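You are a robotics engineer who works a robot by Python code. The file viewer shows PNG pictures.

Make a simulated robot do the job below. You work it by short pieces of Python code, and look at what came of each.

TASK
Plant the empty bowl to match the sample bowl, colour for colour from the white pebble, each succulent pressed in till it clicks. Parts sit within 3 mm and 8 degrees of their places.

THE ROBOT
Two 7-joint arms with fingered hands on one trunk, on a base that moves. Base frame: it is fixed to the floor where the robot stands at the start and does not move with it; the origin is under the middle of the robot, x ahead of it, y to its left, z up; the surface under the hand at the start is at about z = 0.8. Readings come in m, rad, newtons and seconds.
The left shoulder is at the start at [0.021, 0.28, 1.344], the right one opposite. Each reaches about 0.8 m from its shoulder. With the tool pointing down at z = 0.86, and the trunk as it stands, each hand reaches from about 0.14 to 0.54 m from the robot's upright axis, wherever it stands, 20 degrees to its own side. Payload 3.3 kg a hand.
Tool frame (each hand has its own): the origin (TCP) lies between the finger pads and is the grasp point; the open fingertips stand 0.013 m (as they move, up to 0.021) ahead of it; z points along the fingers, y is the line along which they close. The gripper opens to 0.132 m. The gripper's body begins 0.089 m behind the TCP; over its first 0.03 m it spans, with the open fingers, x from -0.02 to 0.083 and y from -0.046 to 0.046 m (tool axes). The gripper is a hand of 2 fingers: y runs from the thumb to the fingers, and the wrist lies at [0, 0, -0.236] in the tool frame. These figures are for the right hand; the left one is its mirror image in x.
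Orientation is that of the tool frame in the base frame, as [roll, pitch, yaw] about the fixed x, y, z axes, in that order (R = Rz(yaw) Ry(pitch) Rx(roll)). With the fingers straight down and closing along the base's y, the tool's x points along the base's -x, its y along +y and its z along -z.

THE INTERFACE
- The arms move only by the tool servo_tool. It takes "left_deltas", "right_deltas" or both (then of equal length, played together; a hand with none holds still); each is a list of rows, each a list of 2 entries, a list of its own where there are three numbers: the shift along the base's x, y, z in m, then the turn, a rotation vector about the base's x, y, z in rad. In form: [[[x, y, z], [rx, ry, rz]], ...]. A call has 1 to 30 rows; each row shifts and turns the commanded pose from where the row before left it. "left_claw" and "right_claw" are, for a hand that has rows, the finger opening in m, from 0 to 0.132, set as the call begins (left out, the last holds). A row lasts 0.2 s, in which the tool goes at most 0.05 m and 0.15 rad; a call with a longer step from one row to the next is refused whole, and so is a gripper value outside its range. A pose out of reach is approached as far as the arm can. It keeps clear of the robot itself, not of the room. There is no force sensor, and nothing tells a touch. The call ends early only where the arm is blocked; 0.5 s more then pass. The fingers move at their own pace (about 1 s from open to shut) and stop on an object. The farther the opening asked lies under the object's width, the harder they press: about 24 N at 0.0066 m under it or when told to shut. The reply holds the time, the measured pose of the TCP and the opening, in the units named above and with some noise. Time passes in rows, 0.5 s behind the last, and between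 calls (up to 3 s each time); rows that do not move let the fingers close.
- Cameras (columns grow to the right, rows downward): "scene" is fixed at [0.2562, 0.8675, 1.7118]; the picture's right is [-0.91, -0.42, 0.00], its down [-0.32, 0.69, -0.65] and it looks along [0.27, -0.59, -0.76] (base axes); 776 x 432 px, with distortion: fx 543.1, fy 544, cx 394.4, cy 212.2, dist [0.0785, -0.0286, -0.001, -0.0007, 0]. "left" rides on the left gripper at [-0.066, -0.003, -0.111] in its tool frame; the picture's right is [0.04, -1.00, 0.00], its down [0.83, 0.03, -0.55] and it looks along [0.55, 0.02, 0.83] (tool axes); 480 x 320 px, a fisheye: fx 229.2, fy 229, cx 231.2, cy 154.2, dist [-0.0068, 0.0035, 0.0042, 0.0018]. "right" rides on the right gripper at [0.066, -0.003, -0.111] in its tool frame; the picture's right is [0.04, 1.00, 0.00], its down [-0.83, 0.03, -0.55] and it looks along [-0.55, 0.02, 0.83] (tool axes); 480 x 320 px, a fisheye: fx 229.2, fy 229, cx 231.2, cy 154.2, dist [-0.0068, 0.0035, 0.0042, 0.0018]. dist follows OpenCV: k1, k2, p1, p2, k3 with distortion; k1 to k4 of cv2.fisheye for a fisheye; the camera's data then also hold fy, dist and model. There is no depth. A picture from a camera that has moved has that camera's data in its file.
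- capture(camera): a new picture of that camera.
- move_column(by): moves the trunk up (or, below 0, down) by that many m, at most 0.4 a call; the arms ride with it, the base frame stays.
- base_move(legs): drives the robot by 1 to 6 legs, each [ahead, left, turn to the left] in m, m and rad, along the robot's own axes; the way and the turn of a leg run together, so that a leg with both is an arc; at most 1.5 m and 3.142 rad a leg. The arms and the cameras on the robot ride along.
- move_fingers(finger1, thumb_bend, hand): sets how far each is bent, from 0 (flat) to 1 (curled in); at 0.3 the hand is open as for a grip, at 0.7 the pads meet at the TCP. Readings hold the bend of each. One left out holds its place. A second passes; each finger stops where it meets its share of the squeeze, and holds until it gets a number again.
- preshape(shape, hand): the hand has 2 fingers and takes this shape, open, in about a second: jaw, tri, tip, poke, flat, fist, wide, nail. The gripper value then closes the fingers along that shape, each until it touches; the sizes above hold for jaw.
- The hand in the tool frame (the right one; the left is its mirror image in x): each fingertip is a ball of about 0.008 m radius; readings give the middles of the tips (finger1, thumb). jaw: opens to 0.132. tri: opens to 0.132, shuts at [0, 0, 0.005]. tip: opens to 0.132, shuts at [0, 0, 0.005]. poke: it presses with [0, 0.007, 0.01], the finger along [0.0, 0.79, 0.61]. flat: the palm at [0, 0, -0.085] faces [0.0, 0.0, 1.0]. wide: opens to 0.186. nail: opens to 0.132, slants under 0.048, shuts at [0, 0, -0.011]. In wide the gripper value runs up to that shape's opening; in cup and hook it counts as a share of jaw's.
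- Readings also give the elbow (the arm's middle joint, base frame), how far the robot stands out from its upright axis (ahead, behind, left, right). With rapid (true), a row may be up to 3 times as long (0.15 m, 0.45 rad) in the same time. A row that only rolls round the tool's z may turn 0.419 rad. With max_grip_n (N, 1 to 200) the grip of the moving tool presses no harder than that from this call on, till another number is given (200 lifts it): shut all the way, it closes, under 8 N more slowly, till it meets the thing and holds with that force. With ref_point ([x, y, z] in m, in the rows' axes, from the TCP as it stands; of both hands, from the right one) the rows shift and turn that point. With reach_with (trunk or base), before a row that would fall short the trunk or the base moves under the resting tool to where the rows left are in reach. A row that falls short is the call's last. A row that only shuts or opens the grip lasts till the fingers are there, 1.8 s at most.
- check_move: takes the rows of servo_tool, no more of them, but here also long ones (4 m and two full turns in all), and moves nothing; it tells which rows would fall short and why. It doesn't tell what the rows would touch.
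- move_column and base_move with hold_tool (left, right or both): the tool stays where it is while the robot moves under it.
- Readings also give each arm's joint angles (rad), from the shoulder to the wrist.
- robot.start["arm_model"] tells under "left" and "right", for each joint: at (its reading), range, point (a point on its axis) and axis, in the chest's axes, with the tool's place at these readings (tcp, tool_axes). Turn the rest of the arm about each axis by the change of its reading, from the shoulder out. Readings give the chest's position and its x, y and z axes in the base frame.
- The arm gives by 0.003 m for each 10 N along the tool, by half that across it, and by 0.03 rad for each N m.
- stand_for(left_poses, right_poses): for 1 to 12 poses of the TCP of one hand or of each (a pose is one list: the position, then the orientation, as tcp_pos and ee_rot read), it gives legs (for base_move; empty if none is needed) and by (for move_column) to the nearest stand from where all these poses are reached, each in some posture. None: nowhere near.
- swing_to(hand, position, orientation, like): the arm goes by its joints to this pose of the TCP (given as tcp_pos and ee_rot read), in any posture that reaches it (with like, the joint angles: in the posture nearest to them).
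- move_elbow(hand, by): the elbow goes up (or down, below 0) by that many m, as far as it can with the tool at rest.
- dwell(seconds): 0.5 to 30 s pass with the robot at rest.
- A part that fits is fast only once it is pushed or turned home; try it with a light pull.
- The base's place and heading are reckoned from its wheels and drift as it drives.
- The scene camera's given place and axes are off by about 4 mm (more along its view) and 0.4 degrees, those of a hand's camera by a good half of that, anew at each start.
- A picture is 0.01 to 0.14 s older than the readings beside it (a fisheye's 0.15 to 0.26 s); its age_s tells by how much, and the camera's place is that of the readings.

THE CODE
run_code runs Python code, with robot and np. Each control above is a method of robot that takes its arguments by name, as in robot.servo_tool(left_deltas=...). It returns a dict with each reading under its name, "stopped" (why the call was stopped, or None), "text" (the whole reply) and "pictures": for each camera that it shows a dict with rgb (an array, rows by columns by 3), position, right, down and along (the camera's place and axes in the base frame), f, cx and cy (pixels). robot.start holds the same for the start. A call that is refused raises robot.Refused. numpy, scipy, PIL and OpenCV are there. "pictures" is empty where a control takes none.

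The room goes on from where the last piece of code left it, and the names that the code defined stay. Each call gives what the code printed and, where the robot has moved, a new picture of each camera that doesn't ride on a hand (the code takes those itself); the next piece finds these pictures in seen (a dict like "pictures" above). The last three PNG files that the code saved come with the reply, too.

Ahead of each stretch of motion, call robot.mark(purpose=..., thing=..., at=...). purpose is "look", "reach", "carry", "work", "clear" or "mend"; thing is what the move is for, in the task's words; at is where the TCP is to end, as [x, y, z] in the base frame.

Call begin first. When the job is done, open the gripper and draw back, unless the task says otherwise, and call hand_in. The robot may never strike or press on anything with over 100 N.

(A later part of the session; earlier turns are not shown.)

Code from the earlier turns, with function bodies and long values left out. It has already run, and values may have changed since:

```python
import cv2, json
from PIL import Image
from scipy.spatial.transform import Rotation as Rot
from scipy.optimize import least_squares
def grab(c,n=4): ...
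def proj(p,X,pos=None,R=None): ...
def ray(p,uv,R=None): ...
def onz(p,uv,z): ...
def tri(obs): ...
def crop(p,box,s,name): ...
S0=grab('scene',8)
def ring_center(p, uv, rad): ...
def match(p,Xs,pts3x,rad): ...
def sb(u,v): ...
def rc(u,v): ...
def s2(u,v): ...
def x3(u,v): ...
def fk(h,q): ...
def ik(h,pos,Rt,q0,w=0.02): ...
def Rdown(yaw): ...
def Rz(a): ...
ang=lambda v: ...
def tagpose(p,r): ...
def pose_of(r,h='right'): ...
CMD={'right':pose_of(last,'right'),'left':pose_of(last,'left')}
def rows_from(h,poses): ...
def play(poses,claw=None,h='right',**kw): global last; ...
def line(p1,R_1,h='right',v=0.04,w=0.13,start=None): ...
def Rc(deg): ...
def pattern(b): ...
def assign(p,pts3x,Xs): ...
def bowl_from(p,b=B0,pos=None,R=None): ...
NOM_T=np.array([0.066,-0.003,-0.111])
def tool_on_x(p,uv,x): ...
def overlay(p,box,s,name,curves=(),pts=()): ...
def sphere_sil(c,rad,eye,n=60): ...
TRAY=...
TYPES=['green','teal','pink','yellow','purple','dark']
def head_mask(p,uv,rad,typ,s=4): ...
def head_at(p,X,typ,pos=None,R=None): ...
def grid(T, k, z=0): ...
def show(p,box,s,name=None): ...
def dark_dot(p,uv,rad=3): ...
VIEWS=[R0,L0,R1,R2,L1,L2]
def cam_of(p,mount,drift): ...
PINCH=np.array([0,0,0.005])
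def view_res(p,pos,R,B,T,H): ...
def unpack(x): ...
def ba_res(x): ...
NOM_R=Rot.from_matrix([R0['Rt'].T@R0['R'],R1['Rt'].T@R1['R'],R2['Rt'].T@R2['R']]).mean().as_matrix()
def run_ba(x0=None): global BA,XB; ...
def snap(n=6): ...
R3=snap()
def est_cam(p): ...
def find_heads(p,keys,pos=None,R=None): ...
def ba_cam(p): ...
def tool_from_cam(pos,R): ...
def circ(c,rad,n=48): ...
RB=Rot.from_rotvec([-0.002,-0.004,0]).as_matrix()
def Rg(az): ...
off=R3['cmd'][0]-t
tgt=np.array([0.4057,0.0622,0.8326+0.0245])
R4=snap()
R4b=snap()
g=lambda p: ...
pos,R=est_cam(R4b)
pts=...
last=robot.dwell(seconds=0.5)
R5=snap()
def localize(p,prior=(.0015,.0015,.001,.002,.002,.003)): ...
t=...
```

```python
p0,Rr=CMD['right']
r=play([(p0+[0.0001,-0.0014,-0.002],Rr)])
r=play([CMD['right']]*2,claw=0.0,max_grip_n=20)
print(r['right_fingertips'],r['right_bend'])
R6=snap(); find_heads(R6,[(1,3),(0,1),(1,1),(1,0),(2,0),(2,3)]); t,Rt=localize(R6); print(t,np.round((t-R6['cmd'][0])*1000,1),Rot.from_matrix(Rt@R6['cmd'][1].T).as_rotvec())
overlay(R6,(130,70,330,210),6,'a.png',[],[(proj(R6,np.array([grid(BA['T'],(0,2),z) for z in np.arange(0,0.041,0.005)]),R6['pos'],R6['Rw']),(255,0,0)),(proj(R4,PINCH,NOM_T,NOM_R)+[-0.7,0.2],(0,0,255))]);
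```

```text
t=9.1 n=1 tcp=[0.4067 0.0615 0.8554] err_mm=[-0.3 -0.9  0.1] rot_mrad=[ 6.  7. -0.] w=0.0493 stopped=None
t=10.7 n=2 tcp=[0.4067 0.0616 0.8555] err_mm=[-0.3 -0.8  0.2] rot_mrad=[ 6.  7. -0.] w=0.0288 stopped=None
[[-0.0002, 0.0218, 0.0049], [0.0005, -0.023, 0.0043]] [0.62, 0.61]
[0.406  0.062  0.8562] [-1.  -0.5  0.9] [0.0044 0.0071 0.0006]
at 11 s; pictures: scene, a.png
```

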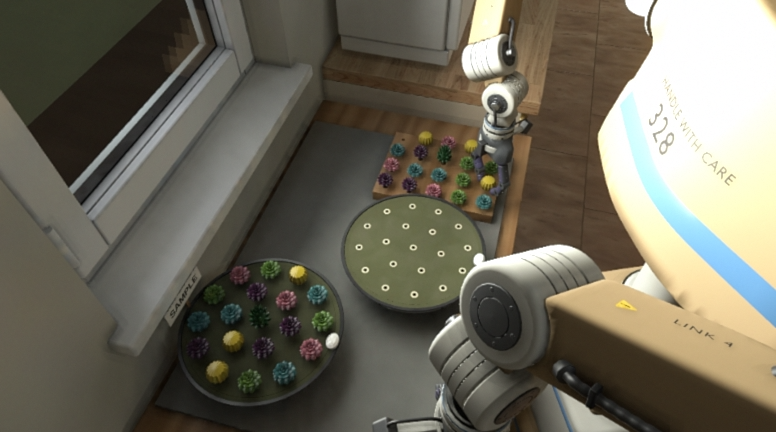

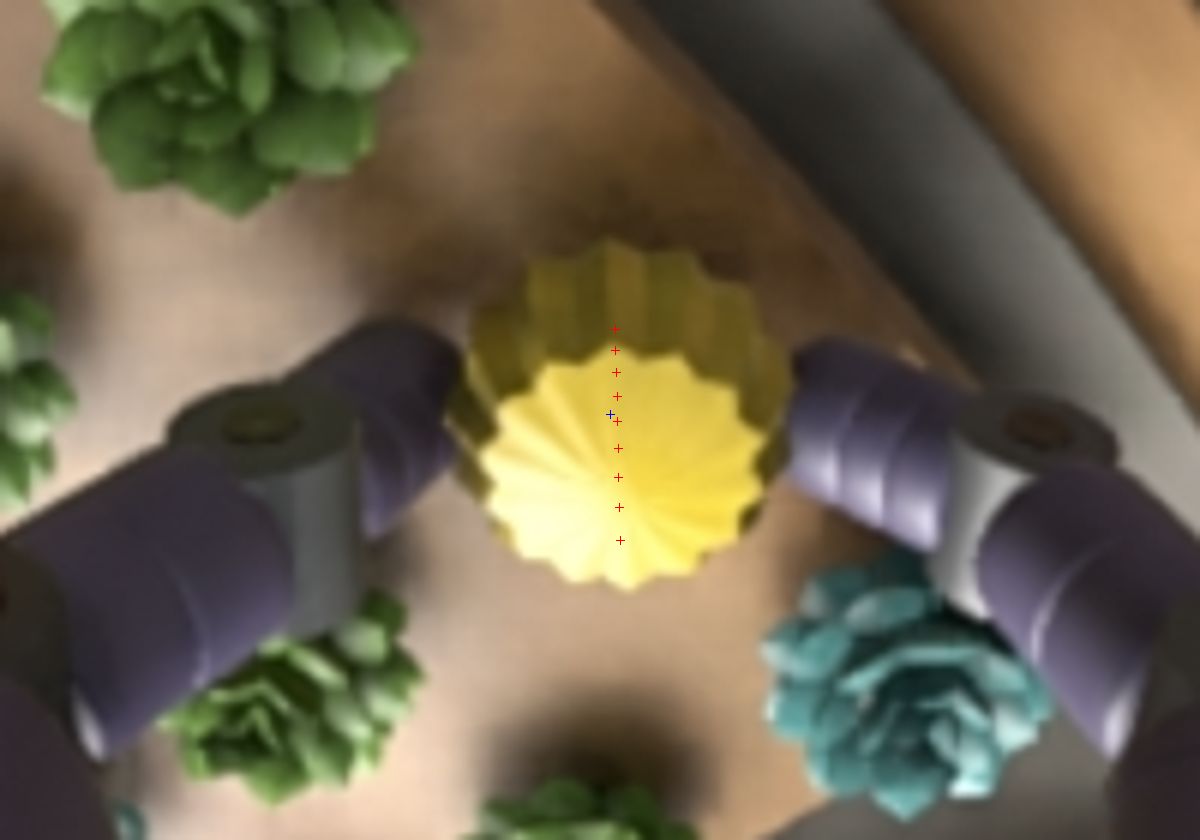

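```python
def arc_path(p0,p1,ztop,az0,az1,up=0.03,down=0.015,vmax=0.044,v0=0.010,v1=0.006,acc=0.014,R_fn=None):
    """vertical rise, rounded corners, level run at ztop, vertical descent; rows spaced by a speed profile"""
    R_fn=R_fn or Rg
    p0=np.array(p0,float);p1=np.array(p1,float)
    d=p1-p0; d[2]=0; L=np.linalg.norm(d); e=d/L; Z=np.array([0,0,1.])
    a=p0+Z*min(up,max(0,ztop-p0[2])); b=p1+Z*min(down,max(0,ztop-p1[2]))
    A=np.r_[p0[:2],ztop];B_=np.r_[p1[:2],ztop]
    ra=min(max(ztop-a[2],0.02)*0.8,L*0.45); rb=min(max(ztop-b[2],0.02)*0.8,L*0.45)
    u=np.linspace(0,1,60)[:,None]
    bez=lambda P,Q,S:(1-u)**2*P+2*u*(1-u)*Q+u*u*S
    pts=np.vstack([p0+(a-p0)*u,bez(a,A,A+e*ra),(A+e*ra)*(1-u)+(B_-e*rb)*u,bez(B_-e*rb,B_,b),b+(p1-b)*u])
    s=np.r_[0,np.cumsum(np.linalg.norm(np.diff(pts,axis=0),axis=1))]; S=s[-1]
    vv=np.minimum(vmax,np.minimum(np.sqrt(v0**2+2*acc*s),np.sqrt(v1**2+2*acc*(S-s))))
    tt=np.r_[0,np.cumsum(np.diff(s)/(0.5*(vv[1:]+vv[:-1])))]
    n=int(np.ceil(tt[-1]))
    s_a=s[59]; s_b=s[-60]
    while True:
        si=np.interp(np.arange(1,n+1)/n*tt[-1],tt,s)
        w=np.clip((si-s_a)/(s_b-s_a),0,1); w=0.5*w+0.5*w*w*(3-2*w); az=az0+(az1-az0)*w
        if np.radians(np.abs(np.diff(np.r_[az0,az])).max())<0.145: break
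        n+=1
    return [(np.array([np.interp(x,s,pts[:,j]) for j in range(3)]),R_fn(z)) for x,z in zip(si,az)]
RB=Rot.from_rotvec([-0.004,-0.006,0]).as_matrix()
OFF=np.array([0.001,0.001,-0.0006])   # command minus actual
sock=pattern(BA['B'])[5]; print(sock)
P=arc_path(CMD['right'][0],sock+[0,0,0.066]+OFF,0.972,144.6,170,up=0.045)
print(np.array([p for p,_ in P]))
print(robot.check_move(right_deltas=rows_from('right',P))['text'])
Sbg=grab('scene',16); Lbg=grab('left',16)
robot.mark(purpose='carry',thing='yellow succulent',at=[float(sock[0]),float(sock[1]),0.91])
r=play(P+[P[-1]])
R7=snap(); S7=grab('scene',16); L7=tagpose(grab('left',16),last)
crop(R7,(0,0,480,320),3,'a.png'); crop(S7,(350,190,450,290),10,'b.png'); crop(L7,(380,30,480,160),8,'c.png')
```

```text
[0.4917 0.3608 0.8862]
[[0.407  0.0624 0.8717]
 [0.407  0.0625 0.9013]
 [0.4089 0.0692 0.9417]
 [0.4174 0.0987 0.9694]
 [0.4291 0.1396 0.972 ]
 [0.4409 0.1808 0.972 ]
 [0.4527 0.222  0.972 ]
 [0.4645 0.2632 0.972 ]
 [0.4763 0.3044 0.972 ]
 [0.4869 0.3415 0.972 ]
 [0.4927 0.3618 0.9641]
 [0.4927 0.3618 0.9516]]
every row is in reach
right fingertips at the last pose, as now bent (base frame): [[0.471, 0.363, 0.947], [0.515, 0.355, 0.948]]
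t=14.2 n=13 tcp=[0.4934 0.3588 0.9512] err_mm=[ 0.7 -3.  -0.4] rot_mrad=[5. 2. 1.] w=0.0287 stopped=None
at 14 s; pictures: scene, a.png, b.png, c.png
```

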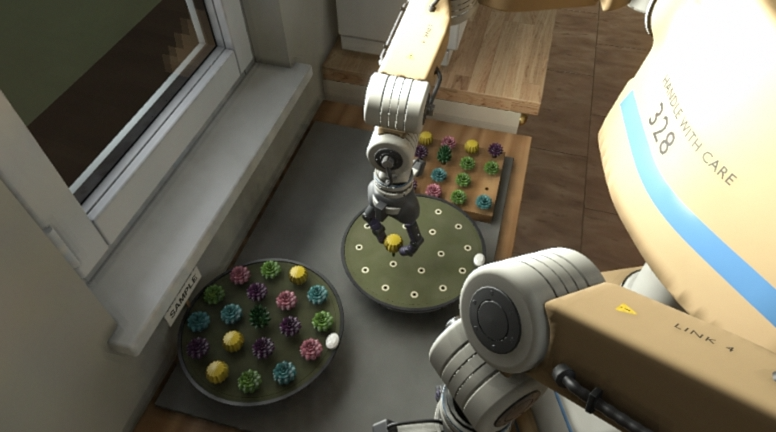

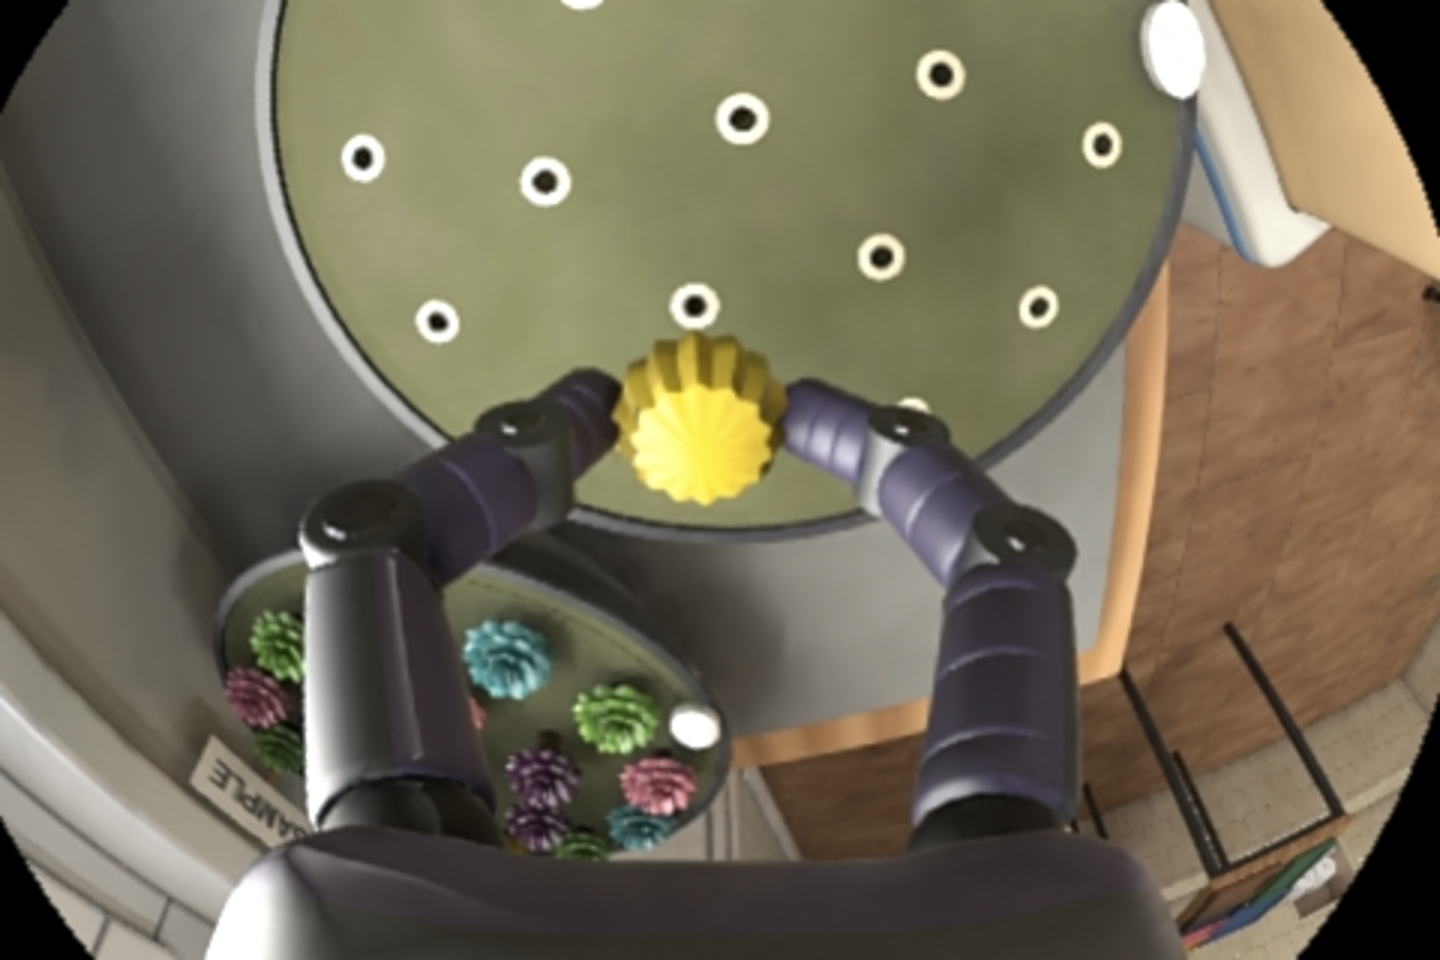

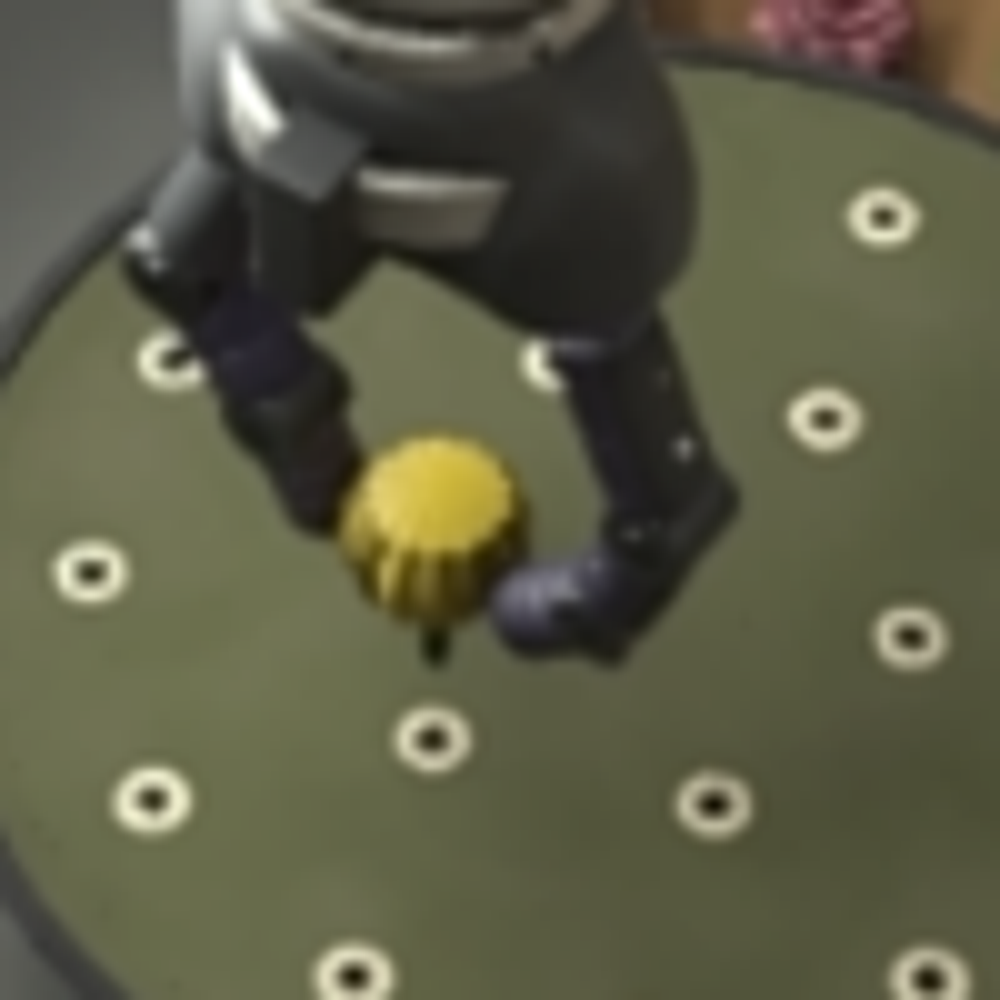

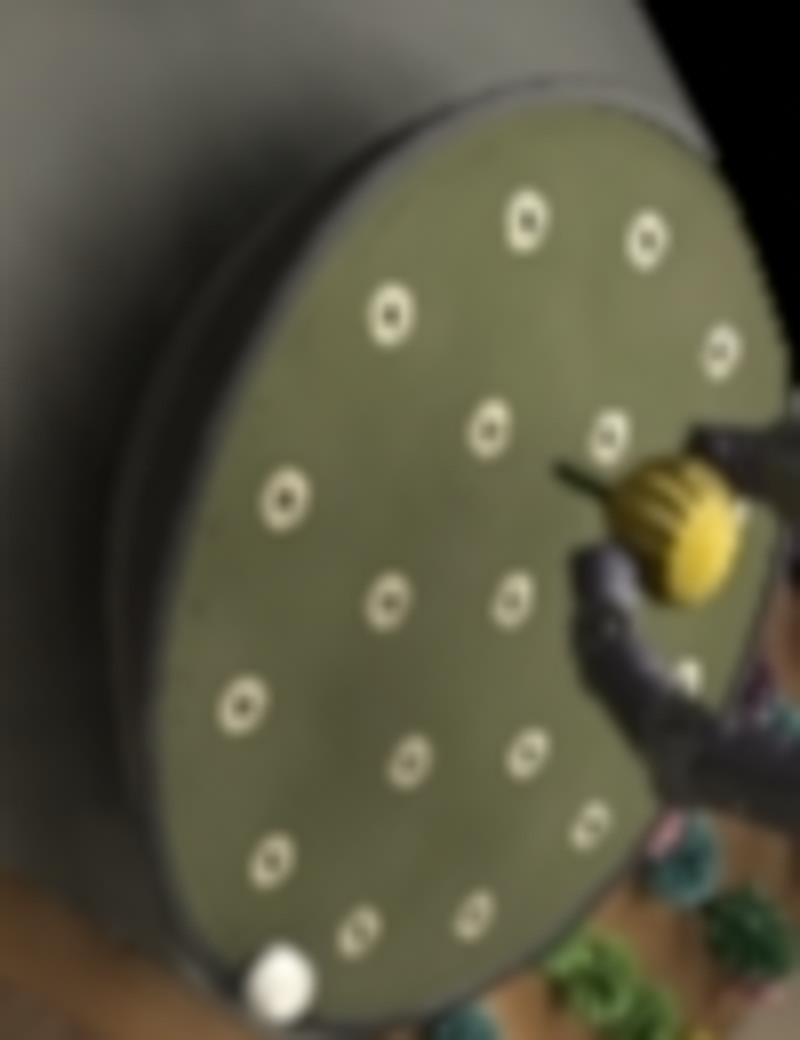

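```python
def find_rings(p,pos=None,R=None,skip=(),tol=4.0,verbose=False):
    if pos is None: pos,R=est_cam(p)
    X=pattern(BA['B']); pr=proj(p,X,pos,R); out={}
    H_,W_=p['rgb'].shape[:2]
    for i in range(19):
        if i in skip: continue
        e=proj(p,circ(X[i],0.0064),pos,R); rad=np.linalg.norm(e-pr[i],axis=1).max()*1.35+1.5
        if not(rad<pr[i][0]<W_-rad and rad<pr[i][1]<H_-rad): continue
        area=np.sqrt(cv2.contourArea(e.astype(np.float32))/np.pi)
        try: o=ring_center(p,pr[i],rad)
        except Exception: o=None
        if o is None: continue
        c,rr=o
        dc=cv2.getRectSubPix(p['f32'],(1,1),(float(c[0]),float(c[1])))[0,0].mean()
        rim=np.array([cv2.getRectSubPix(p['f32'],(1,1),tuple(map(float,c+(q-pr[i])*0.74)))[0,0].mean() for q in e[::4]])
        ok=np.linalg.norm(c-pr[i])<tol and -0.5<rr-area<0.9 and rim.min()>0.72*np.median(rim) and dc<0.8*np.median(rim)
        if verbose: print(i,np.round(c-pr[i],2),round(rr,2),round(area,2),round(dc),round(rim.min()),round(np.median(rim)),ok)
        if ok: out[i]=c
    p['rings']=out
find_rings(R7,verbose=True); L7['frame']='B'
pos,R=cam_of(L7,BA['mL'],BA['dr']); find_rings(L7,pos,R,skip=(3,4,10,11,12,13)); print(L7['rings'].keys())
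VIEWS+= [R7,L7,R5,R6]; VIEWS=[v for v in VIEWS if v is not R3]
R5['heads'].pop((0,2),None)
run_ba(XB[:39])
t,Rt=localize(R7); print(t,np.round((t-R7['cmd'][0])*1000,1),Rot.from_matrix(Rt@R7['cmd'][1].T).as_rotvec(),pattern(BA['B'])[5])
SP,SR=cam_of(S0,BA['mS'],BA['dr']); LP,LR=ba_cam(L7)
def tri2(obs):
    A=np.zeros((3,3));b=np.zeros(3)
    for p,pos,R,uv in obs:
        d=ray(p,uv,R)[0]; M=np.eye(3)-np.outer(d,d); A+=M;b+=M@pos
    X=np.linalg.solve(A,b); return X,[proj(p,X,pos,R)[0]-uv for p,pos,R,uv in obs]
print(tri2([(S7,SP,SR,np.array([350+434/10-.5,190+658/10-.5])),(L7,LP,LR,np.array([380+562/8-.5,30+471/8-.5]))]))
ax=np.array([pattern(BA['B'])[5]+[0,0,z] for z in np.arange(0,0.081,0.01)])
a=overlay(S7,(378,228,410,272),20,None,[],[(proj(S7,ax,SP,SR),(255,0,0))]); b=overlay(L7,(434,72,478,116),20,None,[],[(proj(L7,ax,LP,LR),(255,0,0))])
Image.fromarray(np.hstack([a,b])).save('a.png')
a=overlay(R6,(195,100,270,175),10,None,[],[]);b=overlay(R7,(195,100,270,175),10,None,[],[(proj(R7,ax,R7['pos'],R7['Rw']),(255,0,0))])
Image.fromarray(np.hstack([a,b])).save('b.png')
```

```text
0 [-3.56 -2.25] 8.77 8.35 29 246 251 False
1 [-3.46 -2.42] 8.14 7.82 30 230 237 False
4 [-3.11 -2.02] 8.38 7.97 41 252 254 True
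5 [-3.32 -2.33] 7.94 7.49 15 242 250 False
6 [-3.29 -2.46] 7.77 7.41 33 230 235 False
12 [-2.36 -1.55] 7.65 7.22 26 253 254 True
13 [-2.62 -2.03] 7.24 6.79 19 252 253 True
14 [-5.03 -9.52] 3.42 6.45 66 46 49 False
15 [4.44 9.19] 6.9 6.25 128 123 127 False
16 [-1.01 -6.48] 3.09 6.2 232 39 103 False
17 [-2.56 -2.27] 6.73 6.32 43 235 240 True
18 [-2.69 -2.46] 7.0 6.63 44 227 239 True
dict_keys([5, 6, 14, 15, 16, 17])
B [0.4743 0.3105 0.8854 3.308  0.053  0.1019] +- [0.6 0.7 0.9 1.6 0.1 0.2]
T [ 0.4236 -0.0413  0.8322  0.1665  0.0541  0.052 ] +- [0.8 0.9 1.1 1.9 0.1 0.1]
H [0.0143 0.0145 0.0177 0.0203 0.0224 0.0283] +- [0.5 0.5 0.5 0.6 0.4 0.9]
mR [-0.0001 -0.0004 -0.0002 -0.0021  0.0038  0.0007] +- [0.3 0.4 1.  1.  1.3 1.5]
mL [-0.0002 -0.0013 -0.0011  0.0004 -0.0016 -0.0006] +- [0.9 1.  0.9 1.3 1.3 1.5]
mS [-0.0007  0.0023  0.001  -0.0073  0.0018 -0.0009] +- [1.9 1.5 2.2 1.2 1.5 1.8]
dr [-0.0006  0.0073  0.0046] +- [1.  1.1 1.7]
rms 0.5272317363405519
[[-0.7 -0.2 -0.8 -0.9 -0.4  1.2]
 [ 0.7  0.1  0.4 -0.8 -0.4 -0.4]
 [ 0.5 -0.8  0.6  0.6  0.6 -1.3]
 [ 0.1 -0.8 -0.1  0.2  0.3  0.6]
 [ 1.  -1.3  0.1 -0.4 -0.2 -1.5]
 [-0.4  0.3 -0.2  0.4  0.7  1.6]
 [-1.3  1.   0.7  0.4  0.1 -0.1]
 [-0.3  1.  -0.2  0.7  0.3  0. ]
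 [ 0.1  0.2 -0.2 -0.1  0.1  0.1]
 [ 0.3  0.2 -0.1 -0.1  0.1  0. ]]
[0.4927 0.3597 0.9524] [-0.  -2.1  0.7] [0.0046 0.0023 0.0002] [0.4928 0.3602 0.8854]
(array([0.4921, 0.3601, 0.9116]), [array([ 0.2608, -0.0037]), array([ 0.0824, -0.2267])])
at 14 s; pictures: a.png, b.png
```

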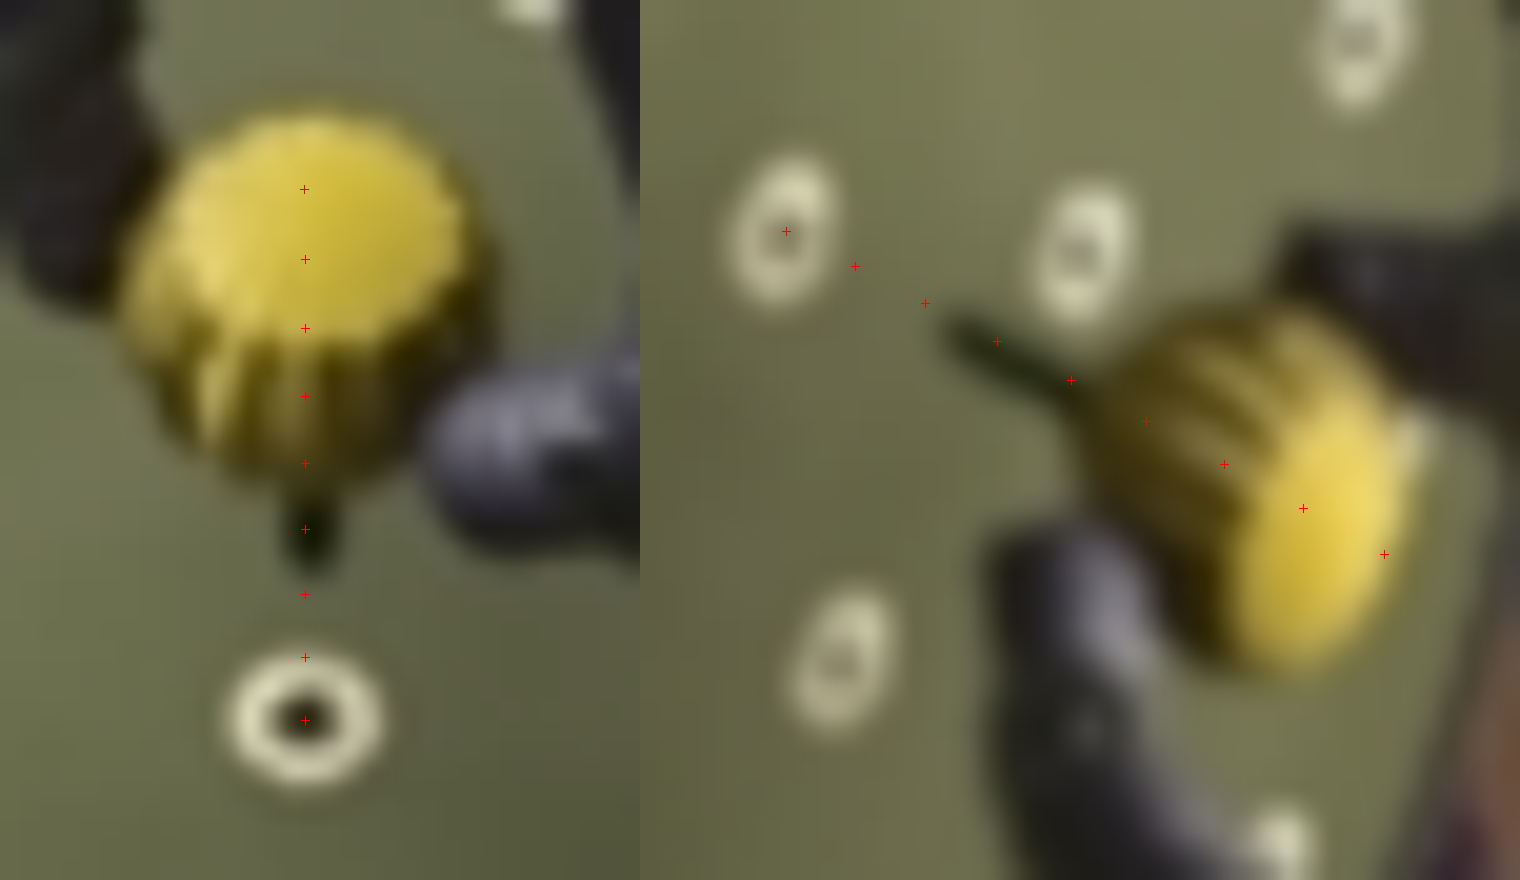

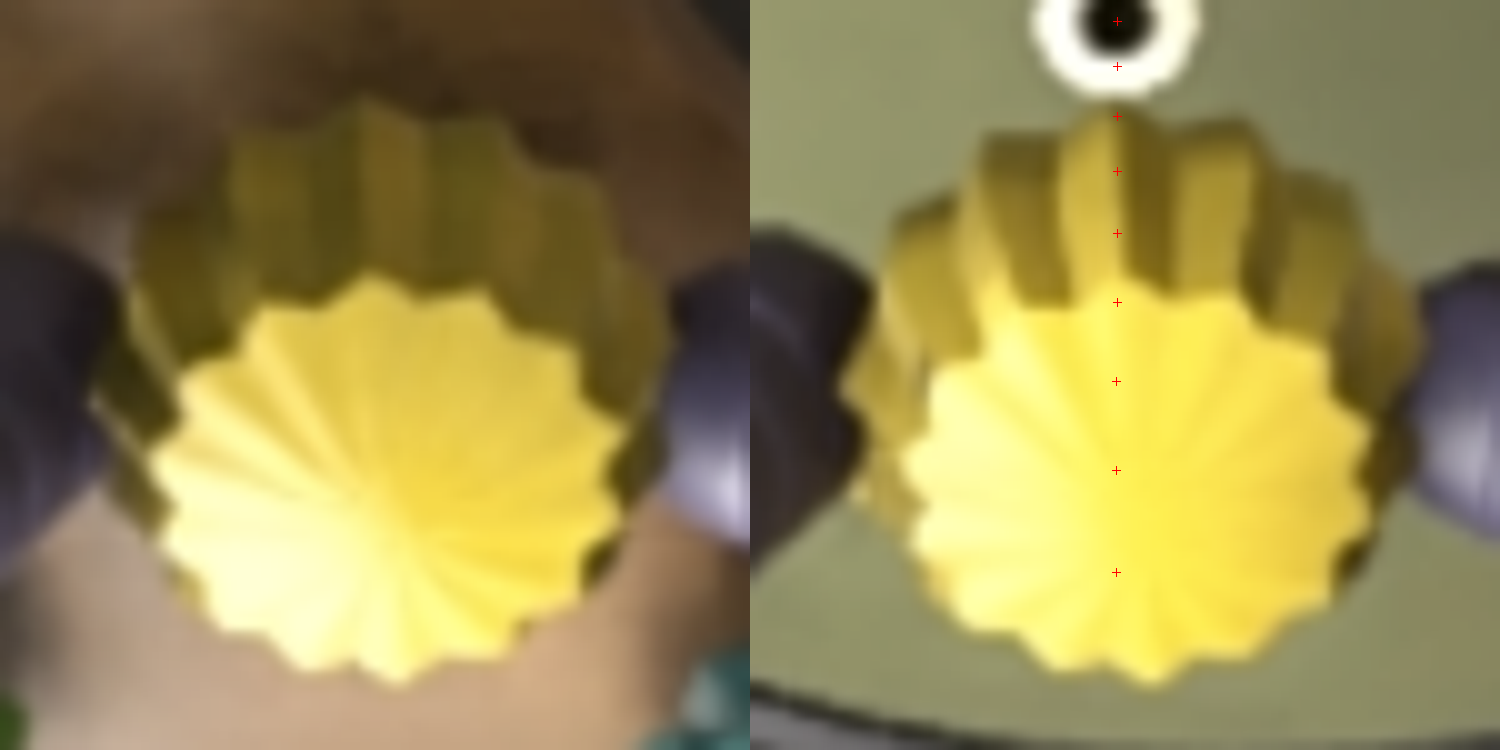

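```python
t6,Rt6=localize(R6); HOLD=(grid(BA['T'],(0,2))-t6)@Rt6; print('collar in tool',HOLD,'axis',Rt6[2])
sock=pattern(BA['B'])[5]
def collar(p): return p['tool']+p['toolR']@HOLD
print(collar(R7)-sock)
def look_bowl(skip=()):
    p=snap(4); p['heads']={}
    find_rings(p,tol=9,skip=skip); localize(p); find_rings(p,p['pos'],p['Rw'],tol=1.5,skip=skip); localize(p)
    print('rings',list(p['rings']),'rms',round(float(np.sqrt(np.mean(p['res']**2))),2),'tool-cmd',np.round((p['tool']-p['cmd'][0])*1000,1),'collar-sock',np.round((collar(p)-sock)*1000,1))
    return p
find_rings(R7,R7['pos'],R7['Rw'],tol=1.5); localize(R7); print(list(R7['rings']),collar(R7)-sock)
p0,Rr=CMD['right']; e=collar(R7)-sock
r=play(line(p0+[0.0007,0.0001,-e[2]+0.012],Rr,v=0.012)+[(p0+[0.0007,0.0001,-e[2]+0.012],Rr)])
R8=look_bowl(); S8=grab('scene',8); L8=grab('left',8)
a=overlay(S8,(378,236,410,280),20,None);b=overlay(L8,(430,68,474,112),20,None);Image.fromarray(np.hstack([a,b])).save('a.png')
a=overlay(R7,(195,100,270,175),10,None,[],[]);b=overlay(R8,(195,100,270,175),10,None);Image.fromarray(np.hstack([a,b])).save('b.png')
```

```text
collar in tool [-0.0002  0.0005  0.0238] axis [-0.0001  0.0038 -1.    ]
[-0.0005 -0.0002  0.0431]
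[0, 1, 4, 5, 6, 12, 13, 17, 18] [-0.0006 -0.0002  0.0432]
t=15.2 n=4 tcp=[0.4942 0.3584 0.9208] err_mm=[ 0.8 -3.5  0.4] rot_mrad=[5. 2. 1.] w=0.0287 stopped=None
rings [0, 1, 4, 6, 12, 13, 15, 17, 18] rms 0.69 tool-cmd [ 0.4 -3.   2. ] collar-sock [ 0.6 -1.  13.2]
at 15 s; pictures: scene, a.png, b.png
```

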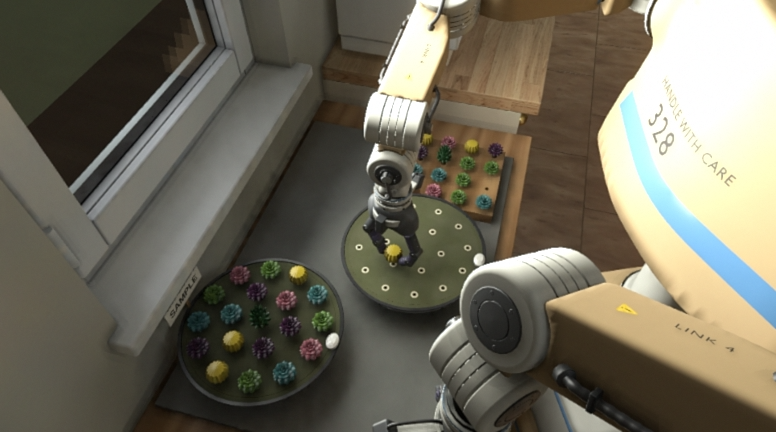

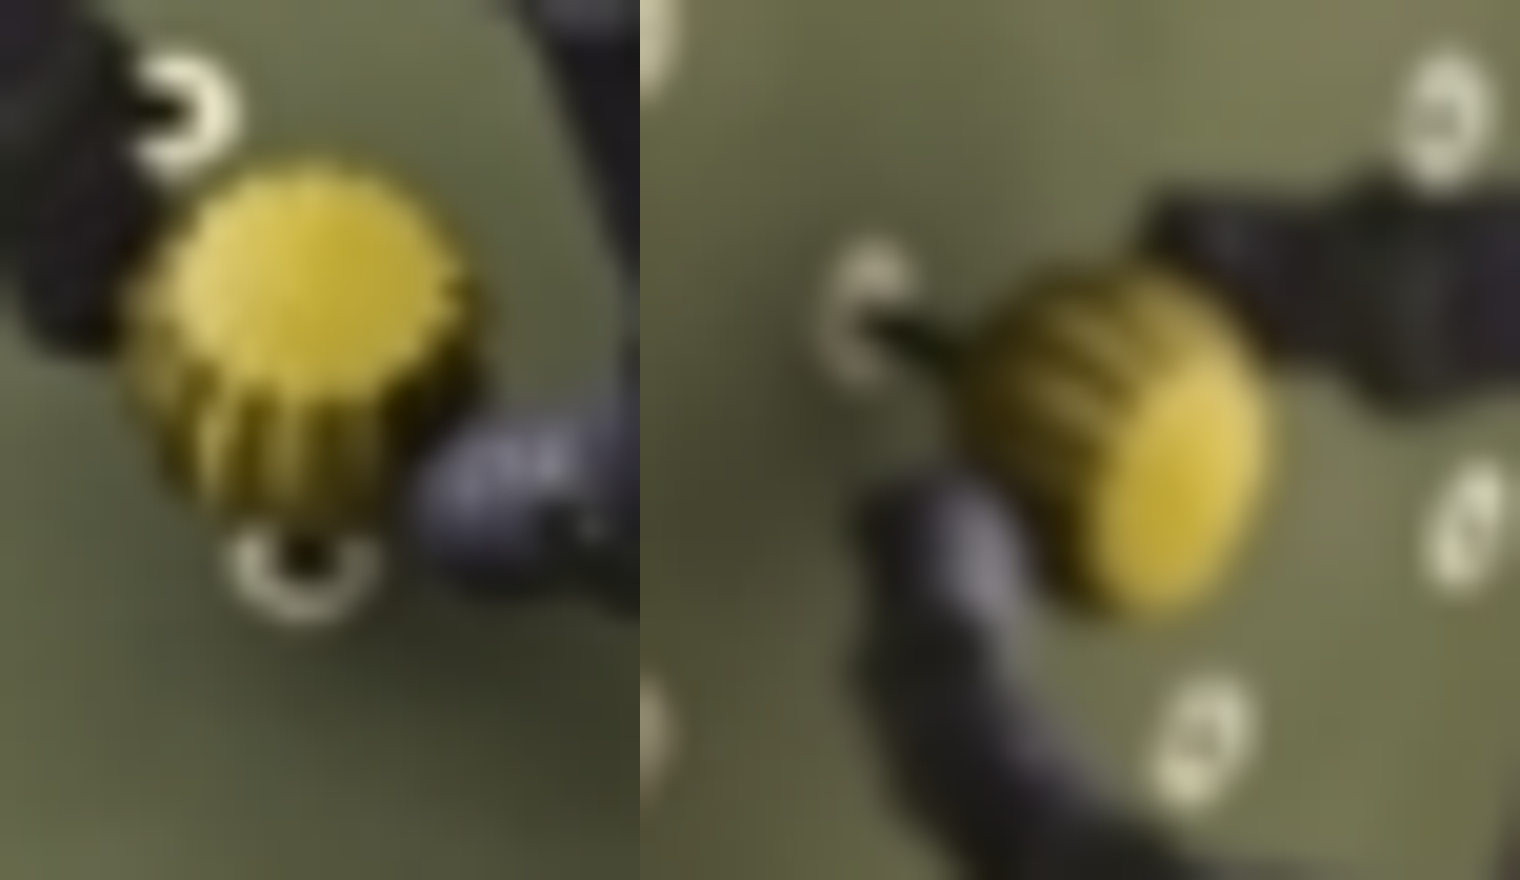

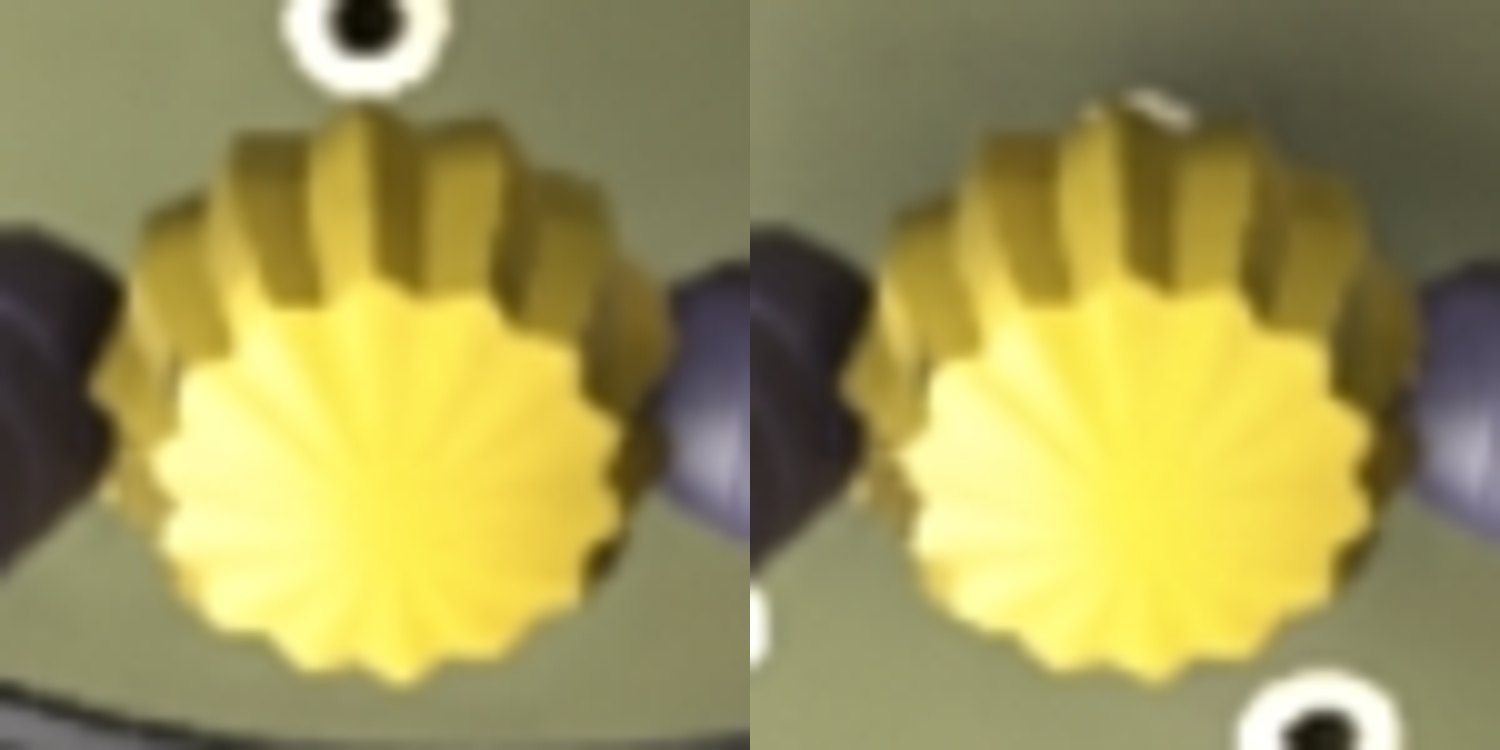

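```python
robot.mark(purpose='work',thing='yellow succulent',at=[float(sock[0]),float(sock[1]),0.909])
p0,Rr=CMD['right']
tg=p0+[-0.0004,0.0008,-0.0125]
r=play(line(tg,Rr,v=0.005)+[(tg,Rr)])
R9=look_bowl()
def headshift(a,b,box=(212,122,254,160)):
    A=a['f32'].mean(2).astype(np.float32);B_=b['f32'].mean(2).astype(np.float32)
    hp=lambda I:cv2.GaussianBlur(np.log(I+10),(0,0),0.8)-cv2.GaussianBlur(np.log(I+10),(0,0),4)
    A=hp(A);B_=hp(B_); T=A[box[1]:box[3],box[0]:box[2]]; m=12
    C=cv2.matchTemplate(B_[box[1]-m:box[3]+m,box[0]-m:box[2]+m],T,cv2.TM_CCOEFF_NORMED)
    j,i=np.unravel_index(np.argmax(C),C.shape); j=np.clip(j,1,2*m-1);i=np.clip(i,1,2*m-1)
    sub=lambda a,b,c:0.5*(a-c)/(a-2*b+c)
    return np.round([i-m+sub(*C[j,i-1:i+2]),j-m+sub(*C[j-1:j+2,i])],2),round(float(C.max()),2)
print(headshift(R7,R9))
a=overlay(R7,(195,100,270,175),10,None,[],[]);b=overlay(R9,(195,100,270,175),10,None);Image.fromarray(np.hstack([a,b])).save('b.png')
```

```text
t=16.4 n=4 tcp=[0.4936 0.3595 0.9095] err_mm=[ 0.6 -3.2  1.6] rot_mrad=[5. 2. 1.] w=0.0287 stopped=None
rings [0, 1, 4, 6, 12, 13, 15, 17, 18] rms 0.66 tool-cmd [ 0.2 -2.8  0.9] collar-sock [ 0.   0.1 -0.5]
(array([-0.02,  0.09]), 0.97)
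at 16 s; pictures: scene, b.png
```

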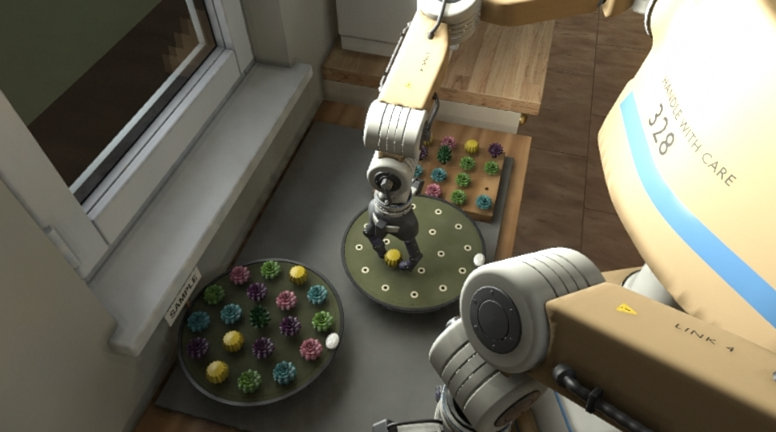

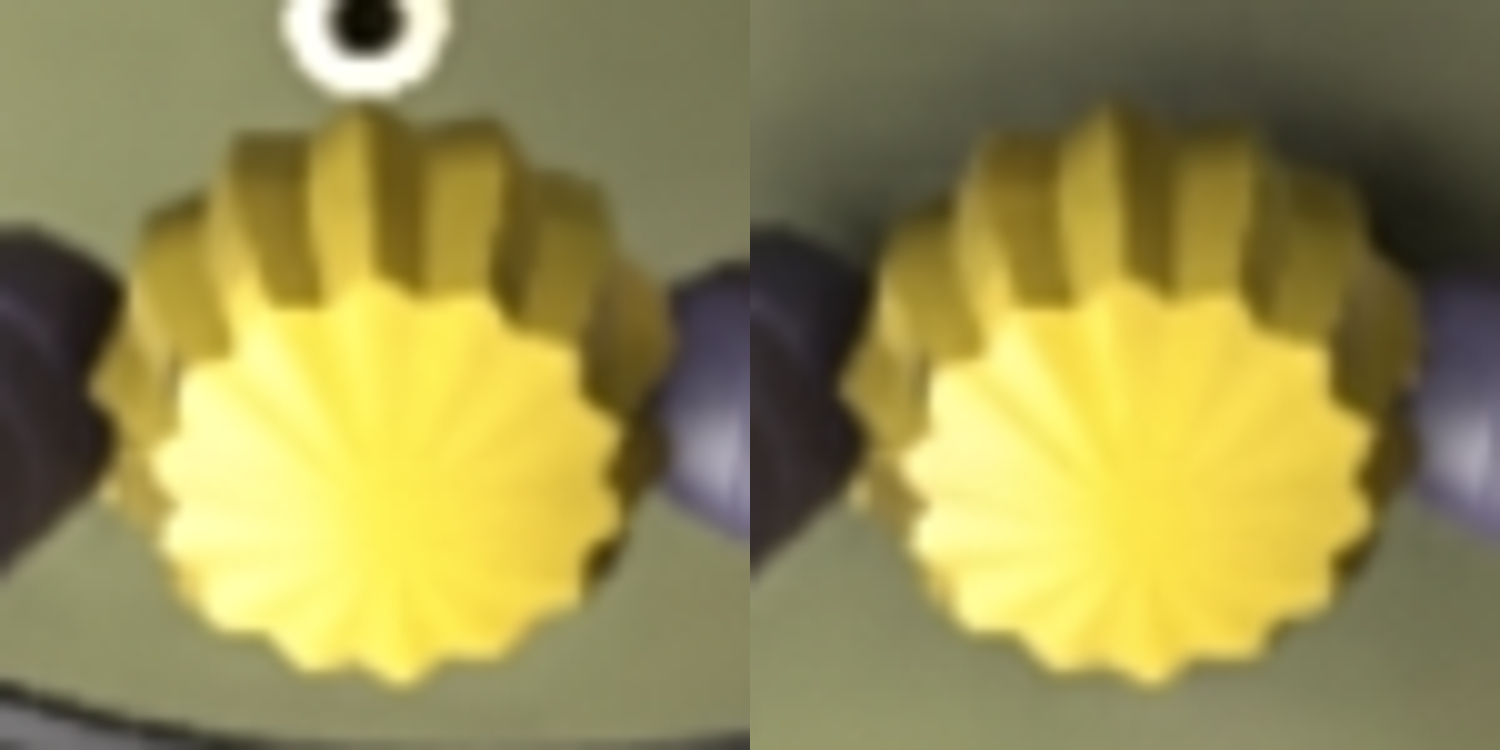

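```python
p0,Rr=CMD['right']
tg=p0+[0,0,-0.005]
r=play([(p0+[0,0,-0.0025],Rr),(tg,Rr),(tg,Rr)])
R10=look_bowl(); print(headshift(R7,R10), r['right_fingertips'])
a=overlay(R9,(165,90,300,185),6,None,[],[]);b=overlay(R10,(165,90,300,185),6,None);Image.fromarray(np.hstack([a,b])).save('b.png')
```

```text
t=17.0 n=3 tcp=[0.494  0.36   0.9066] err_mm=[ 1.  -2.7  3.7] rot_mrad=[ 5.  2. -1.] w=0.0294 stopped=None
rings [0, 1, 4, 6, 12, 13, 15, 17, 18] rms 0.85 tool-cmd [ 1.  -2.6  3.9] collar-sock [ 0.9  0.2 -2.4]
(array([0.13, 0.8 ]), 0.95) [[-0.0002, 0.0218, 0.0049], [-0.0006, -0.0203, 0.0045]]
at 17 s; pictures: scene, b.png
```

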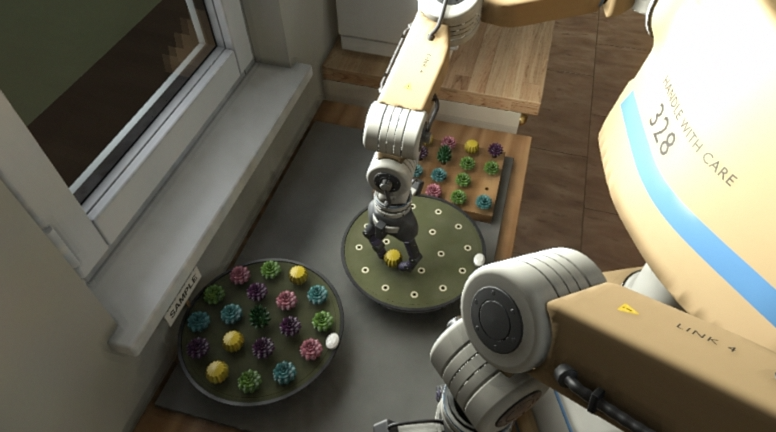

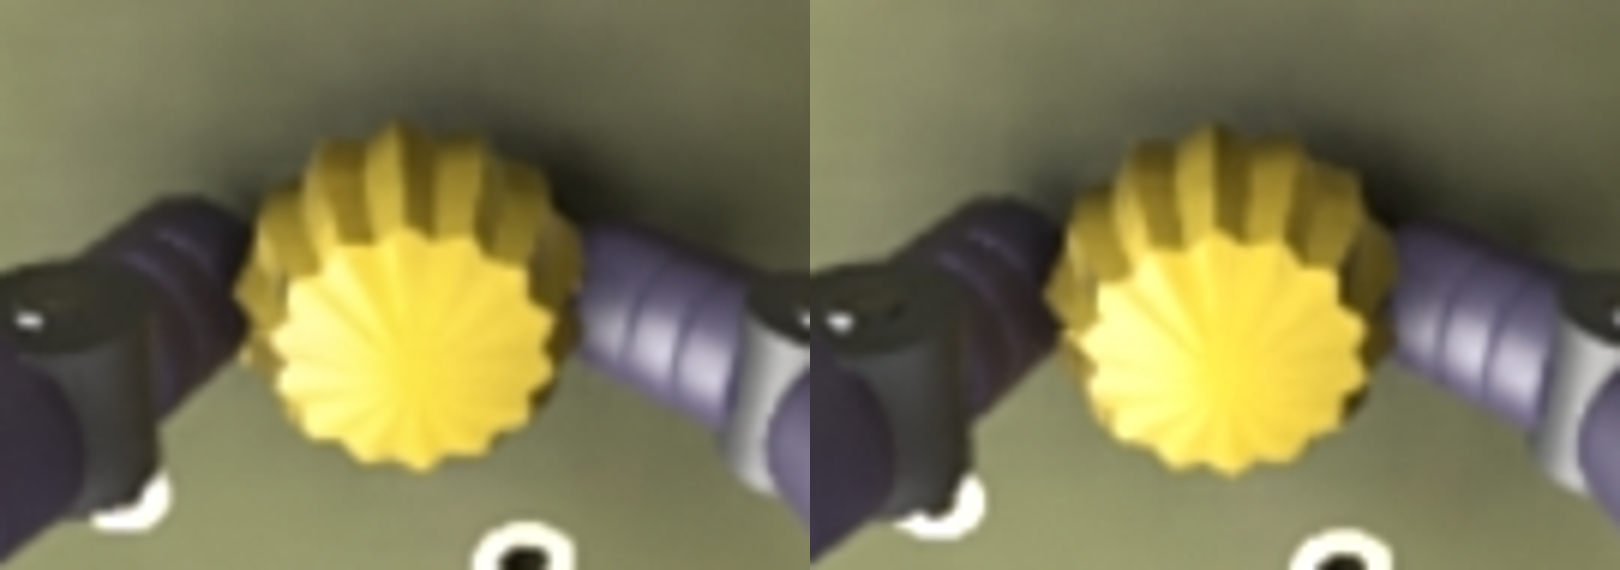

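```python
p0,Rr=CMD['right']
tg=p0+[0,0,-0.004]
r=play([(p0+[0,0,-0.002],Rr),(tg,Rr),(tg,Rr)])
R11=look_bowl(); print(headshift(R7,R11), r['right_fingertips'])
a=overlay(R9,(165,90,300,185),6,None,[],[]);b=overlay(R11,(165,90,300,185),6,None);Image.fromarray(np.hstack([a,b])).save('b.png')
```

```text
t=17.8 n=3 tcp=[0.4941 0.3584 0.9019] err_mm=[ 1.1 -4.3  3. ] rot_mrad=[ 5.  0. -1.] w=0.0293 stopped=None
rings [0, 1, 4, 6, 12, 13, 15, 17, 18] rms 0.81 tool-cmd [ 1.  -2.6  3.8] collar-sock [ 0.8  0.2 -6.5]
(array([0.26, 4.54]), 0.92) [[0.0, 0.0203, 0.0047], [-0.0006, -0.0203, 0.0045]]
at 18 s; pictures: scene, b.png
```

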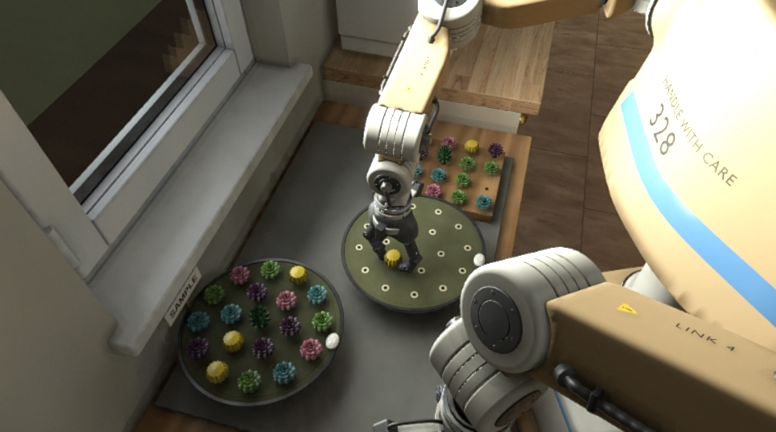

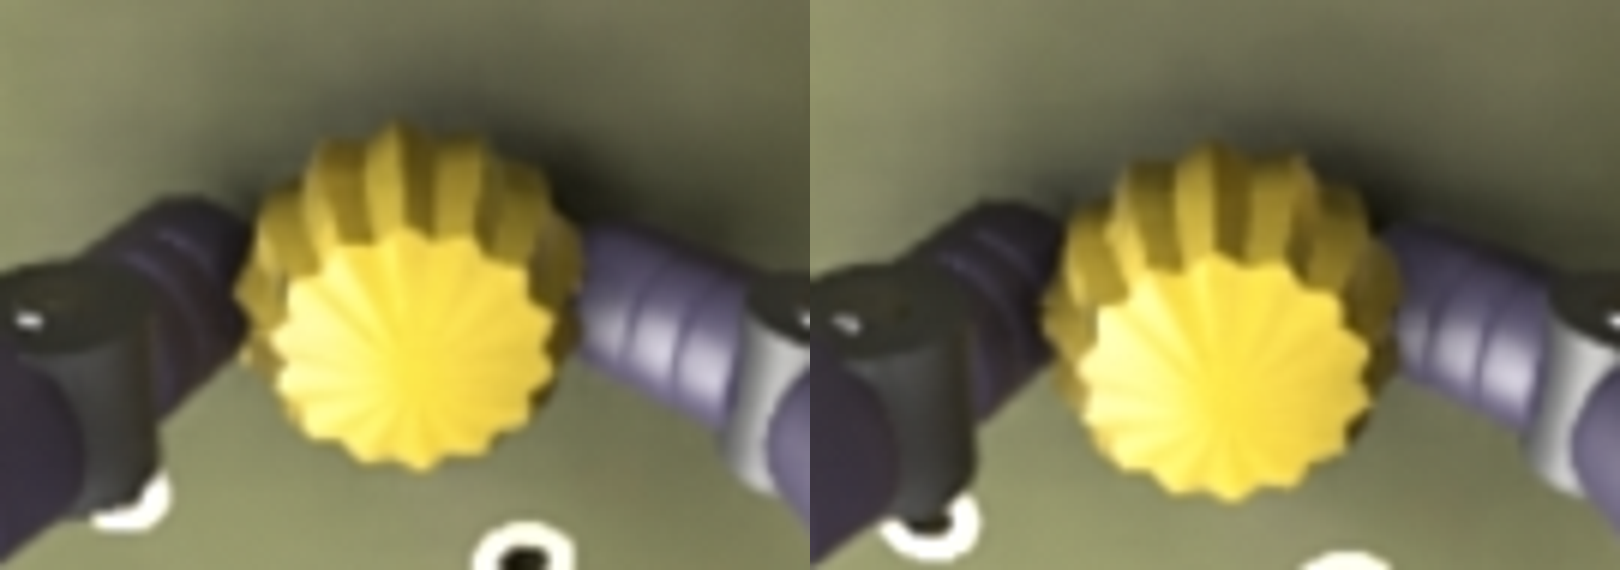

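```python
p0,Rr=CMD['right']
r=play([(p0+[0,0,0.003],Rr),(p0+[0,0,0.007],Rr),(p0+[0,0,0.011],Rr),(p0+[0,0,0.011],Rr)],claw=0.0,max_grip_n=5)
R12=look_bowl(); print(headshift(R7,R12), r['right_fingertips'])
a=overlay(R11,(165,90,300,185),6,None,[],[]);b=overlay(R12,(165,90,300,185),6,None);Image.fromarray(np.hstack([a,b])).save('b.png')
```

```text
t=19.1 n=4 tcp=[0.4934 0.3599 0.9109] err_mm=[ 0.4 -2.8  1. ] rot_mrad=[ 3.  2. -1.] w=0.016 stopped=None
rings [0, 1, 4, 5, 6, 12, 13, 15, 17, 18] rms 0.94 tool-cmd [ 0.6 -2.4  0.5] collar-sock [0.5 0.4 1.2]
(array([-1.75, -1.57]), 0.28) [[0.0001, 0.0086, 0.0013], [-0.0006, -0.0117, 0.0023]]
at 19 s; pictures: scene, b.png
```

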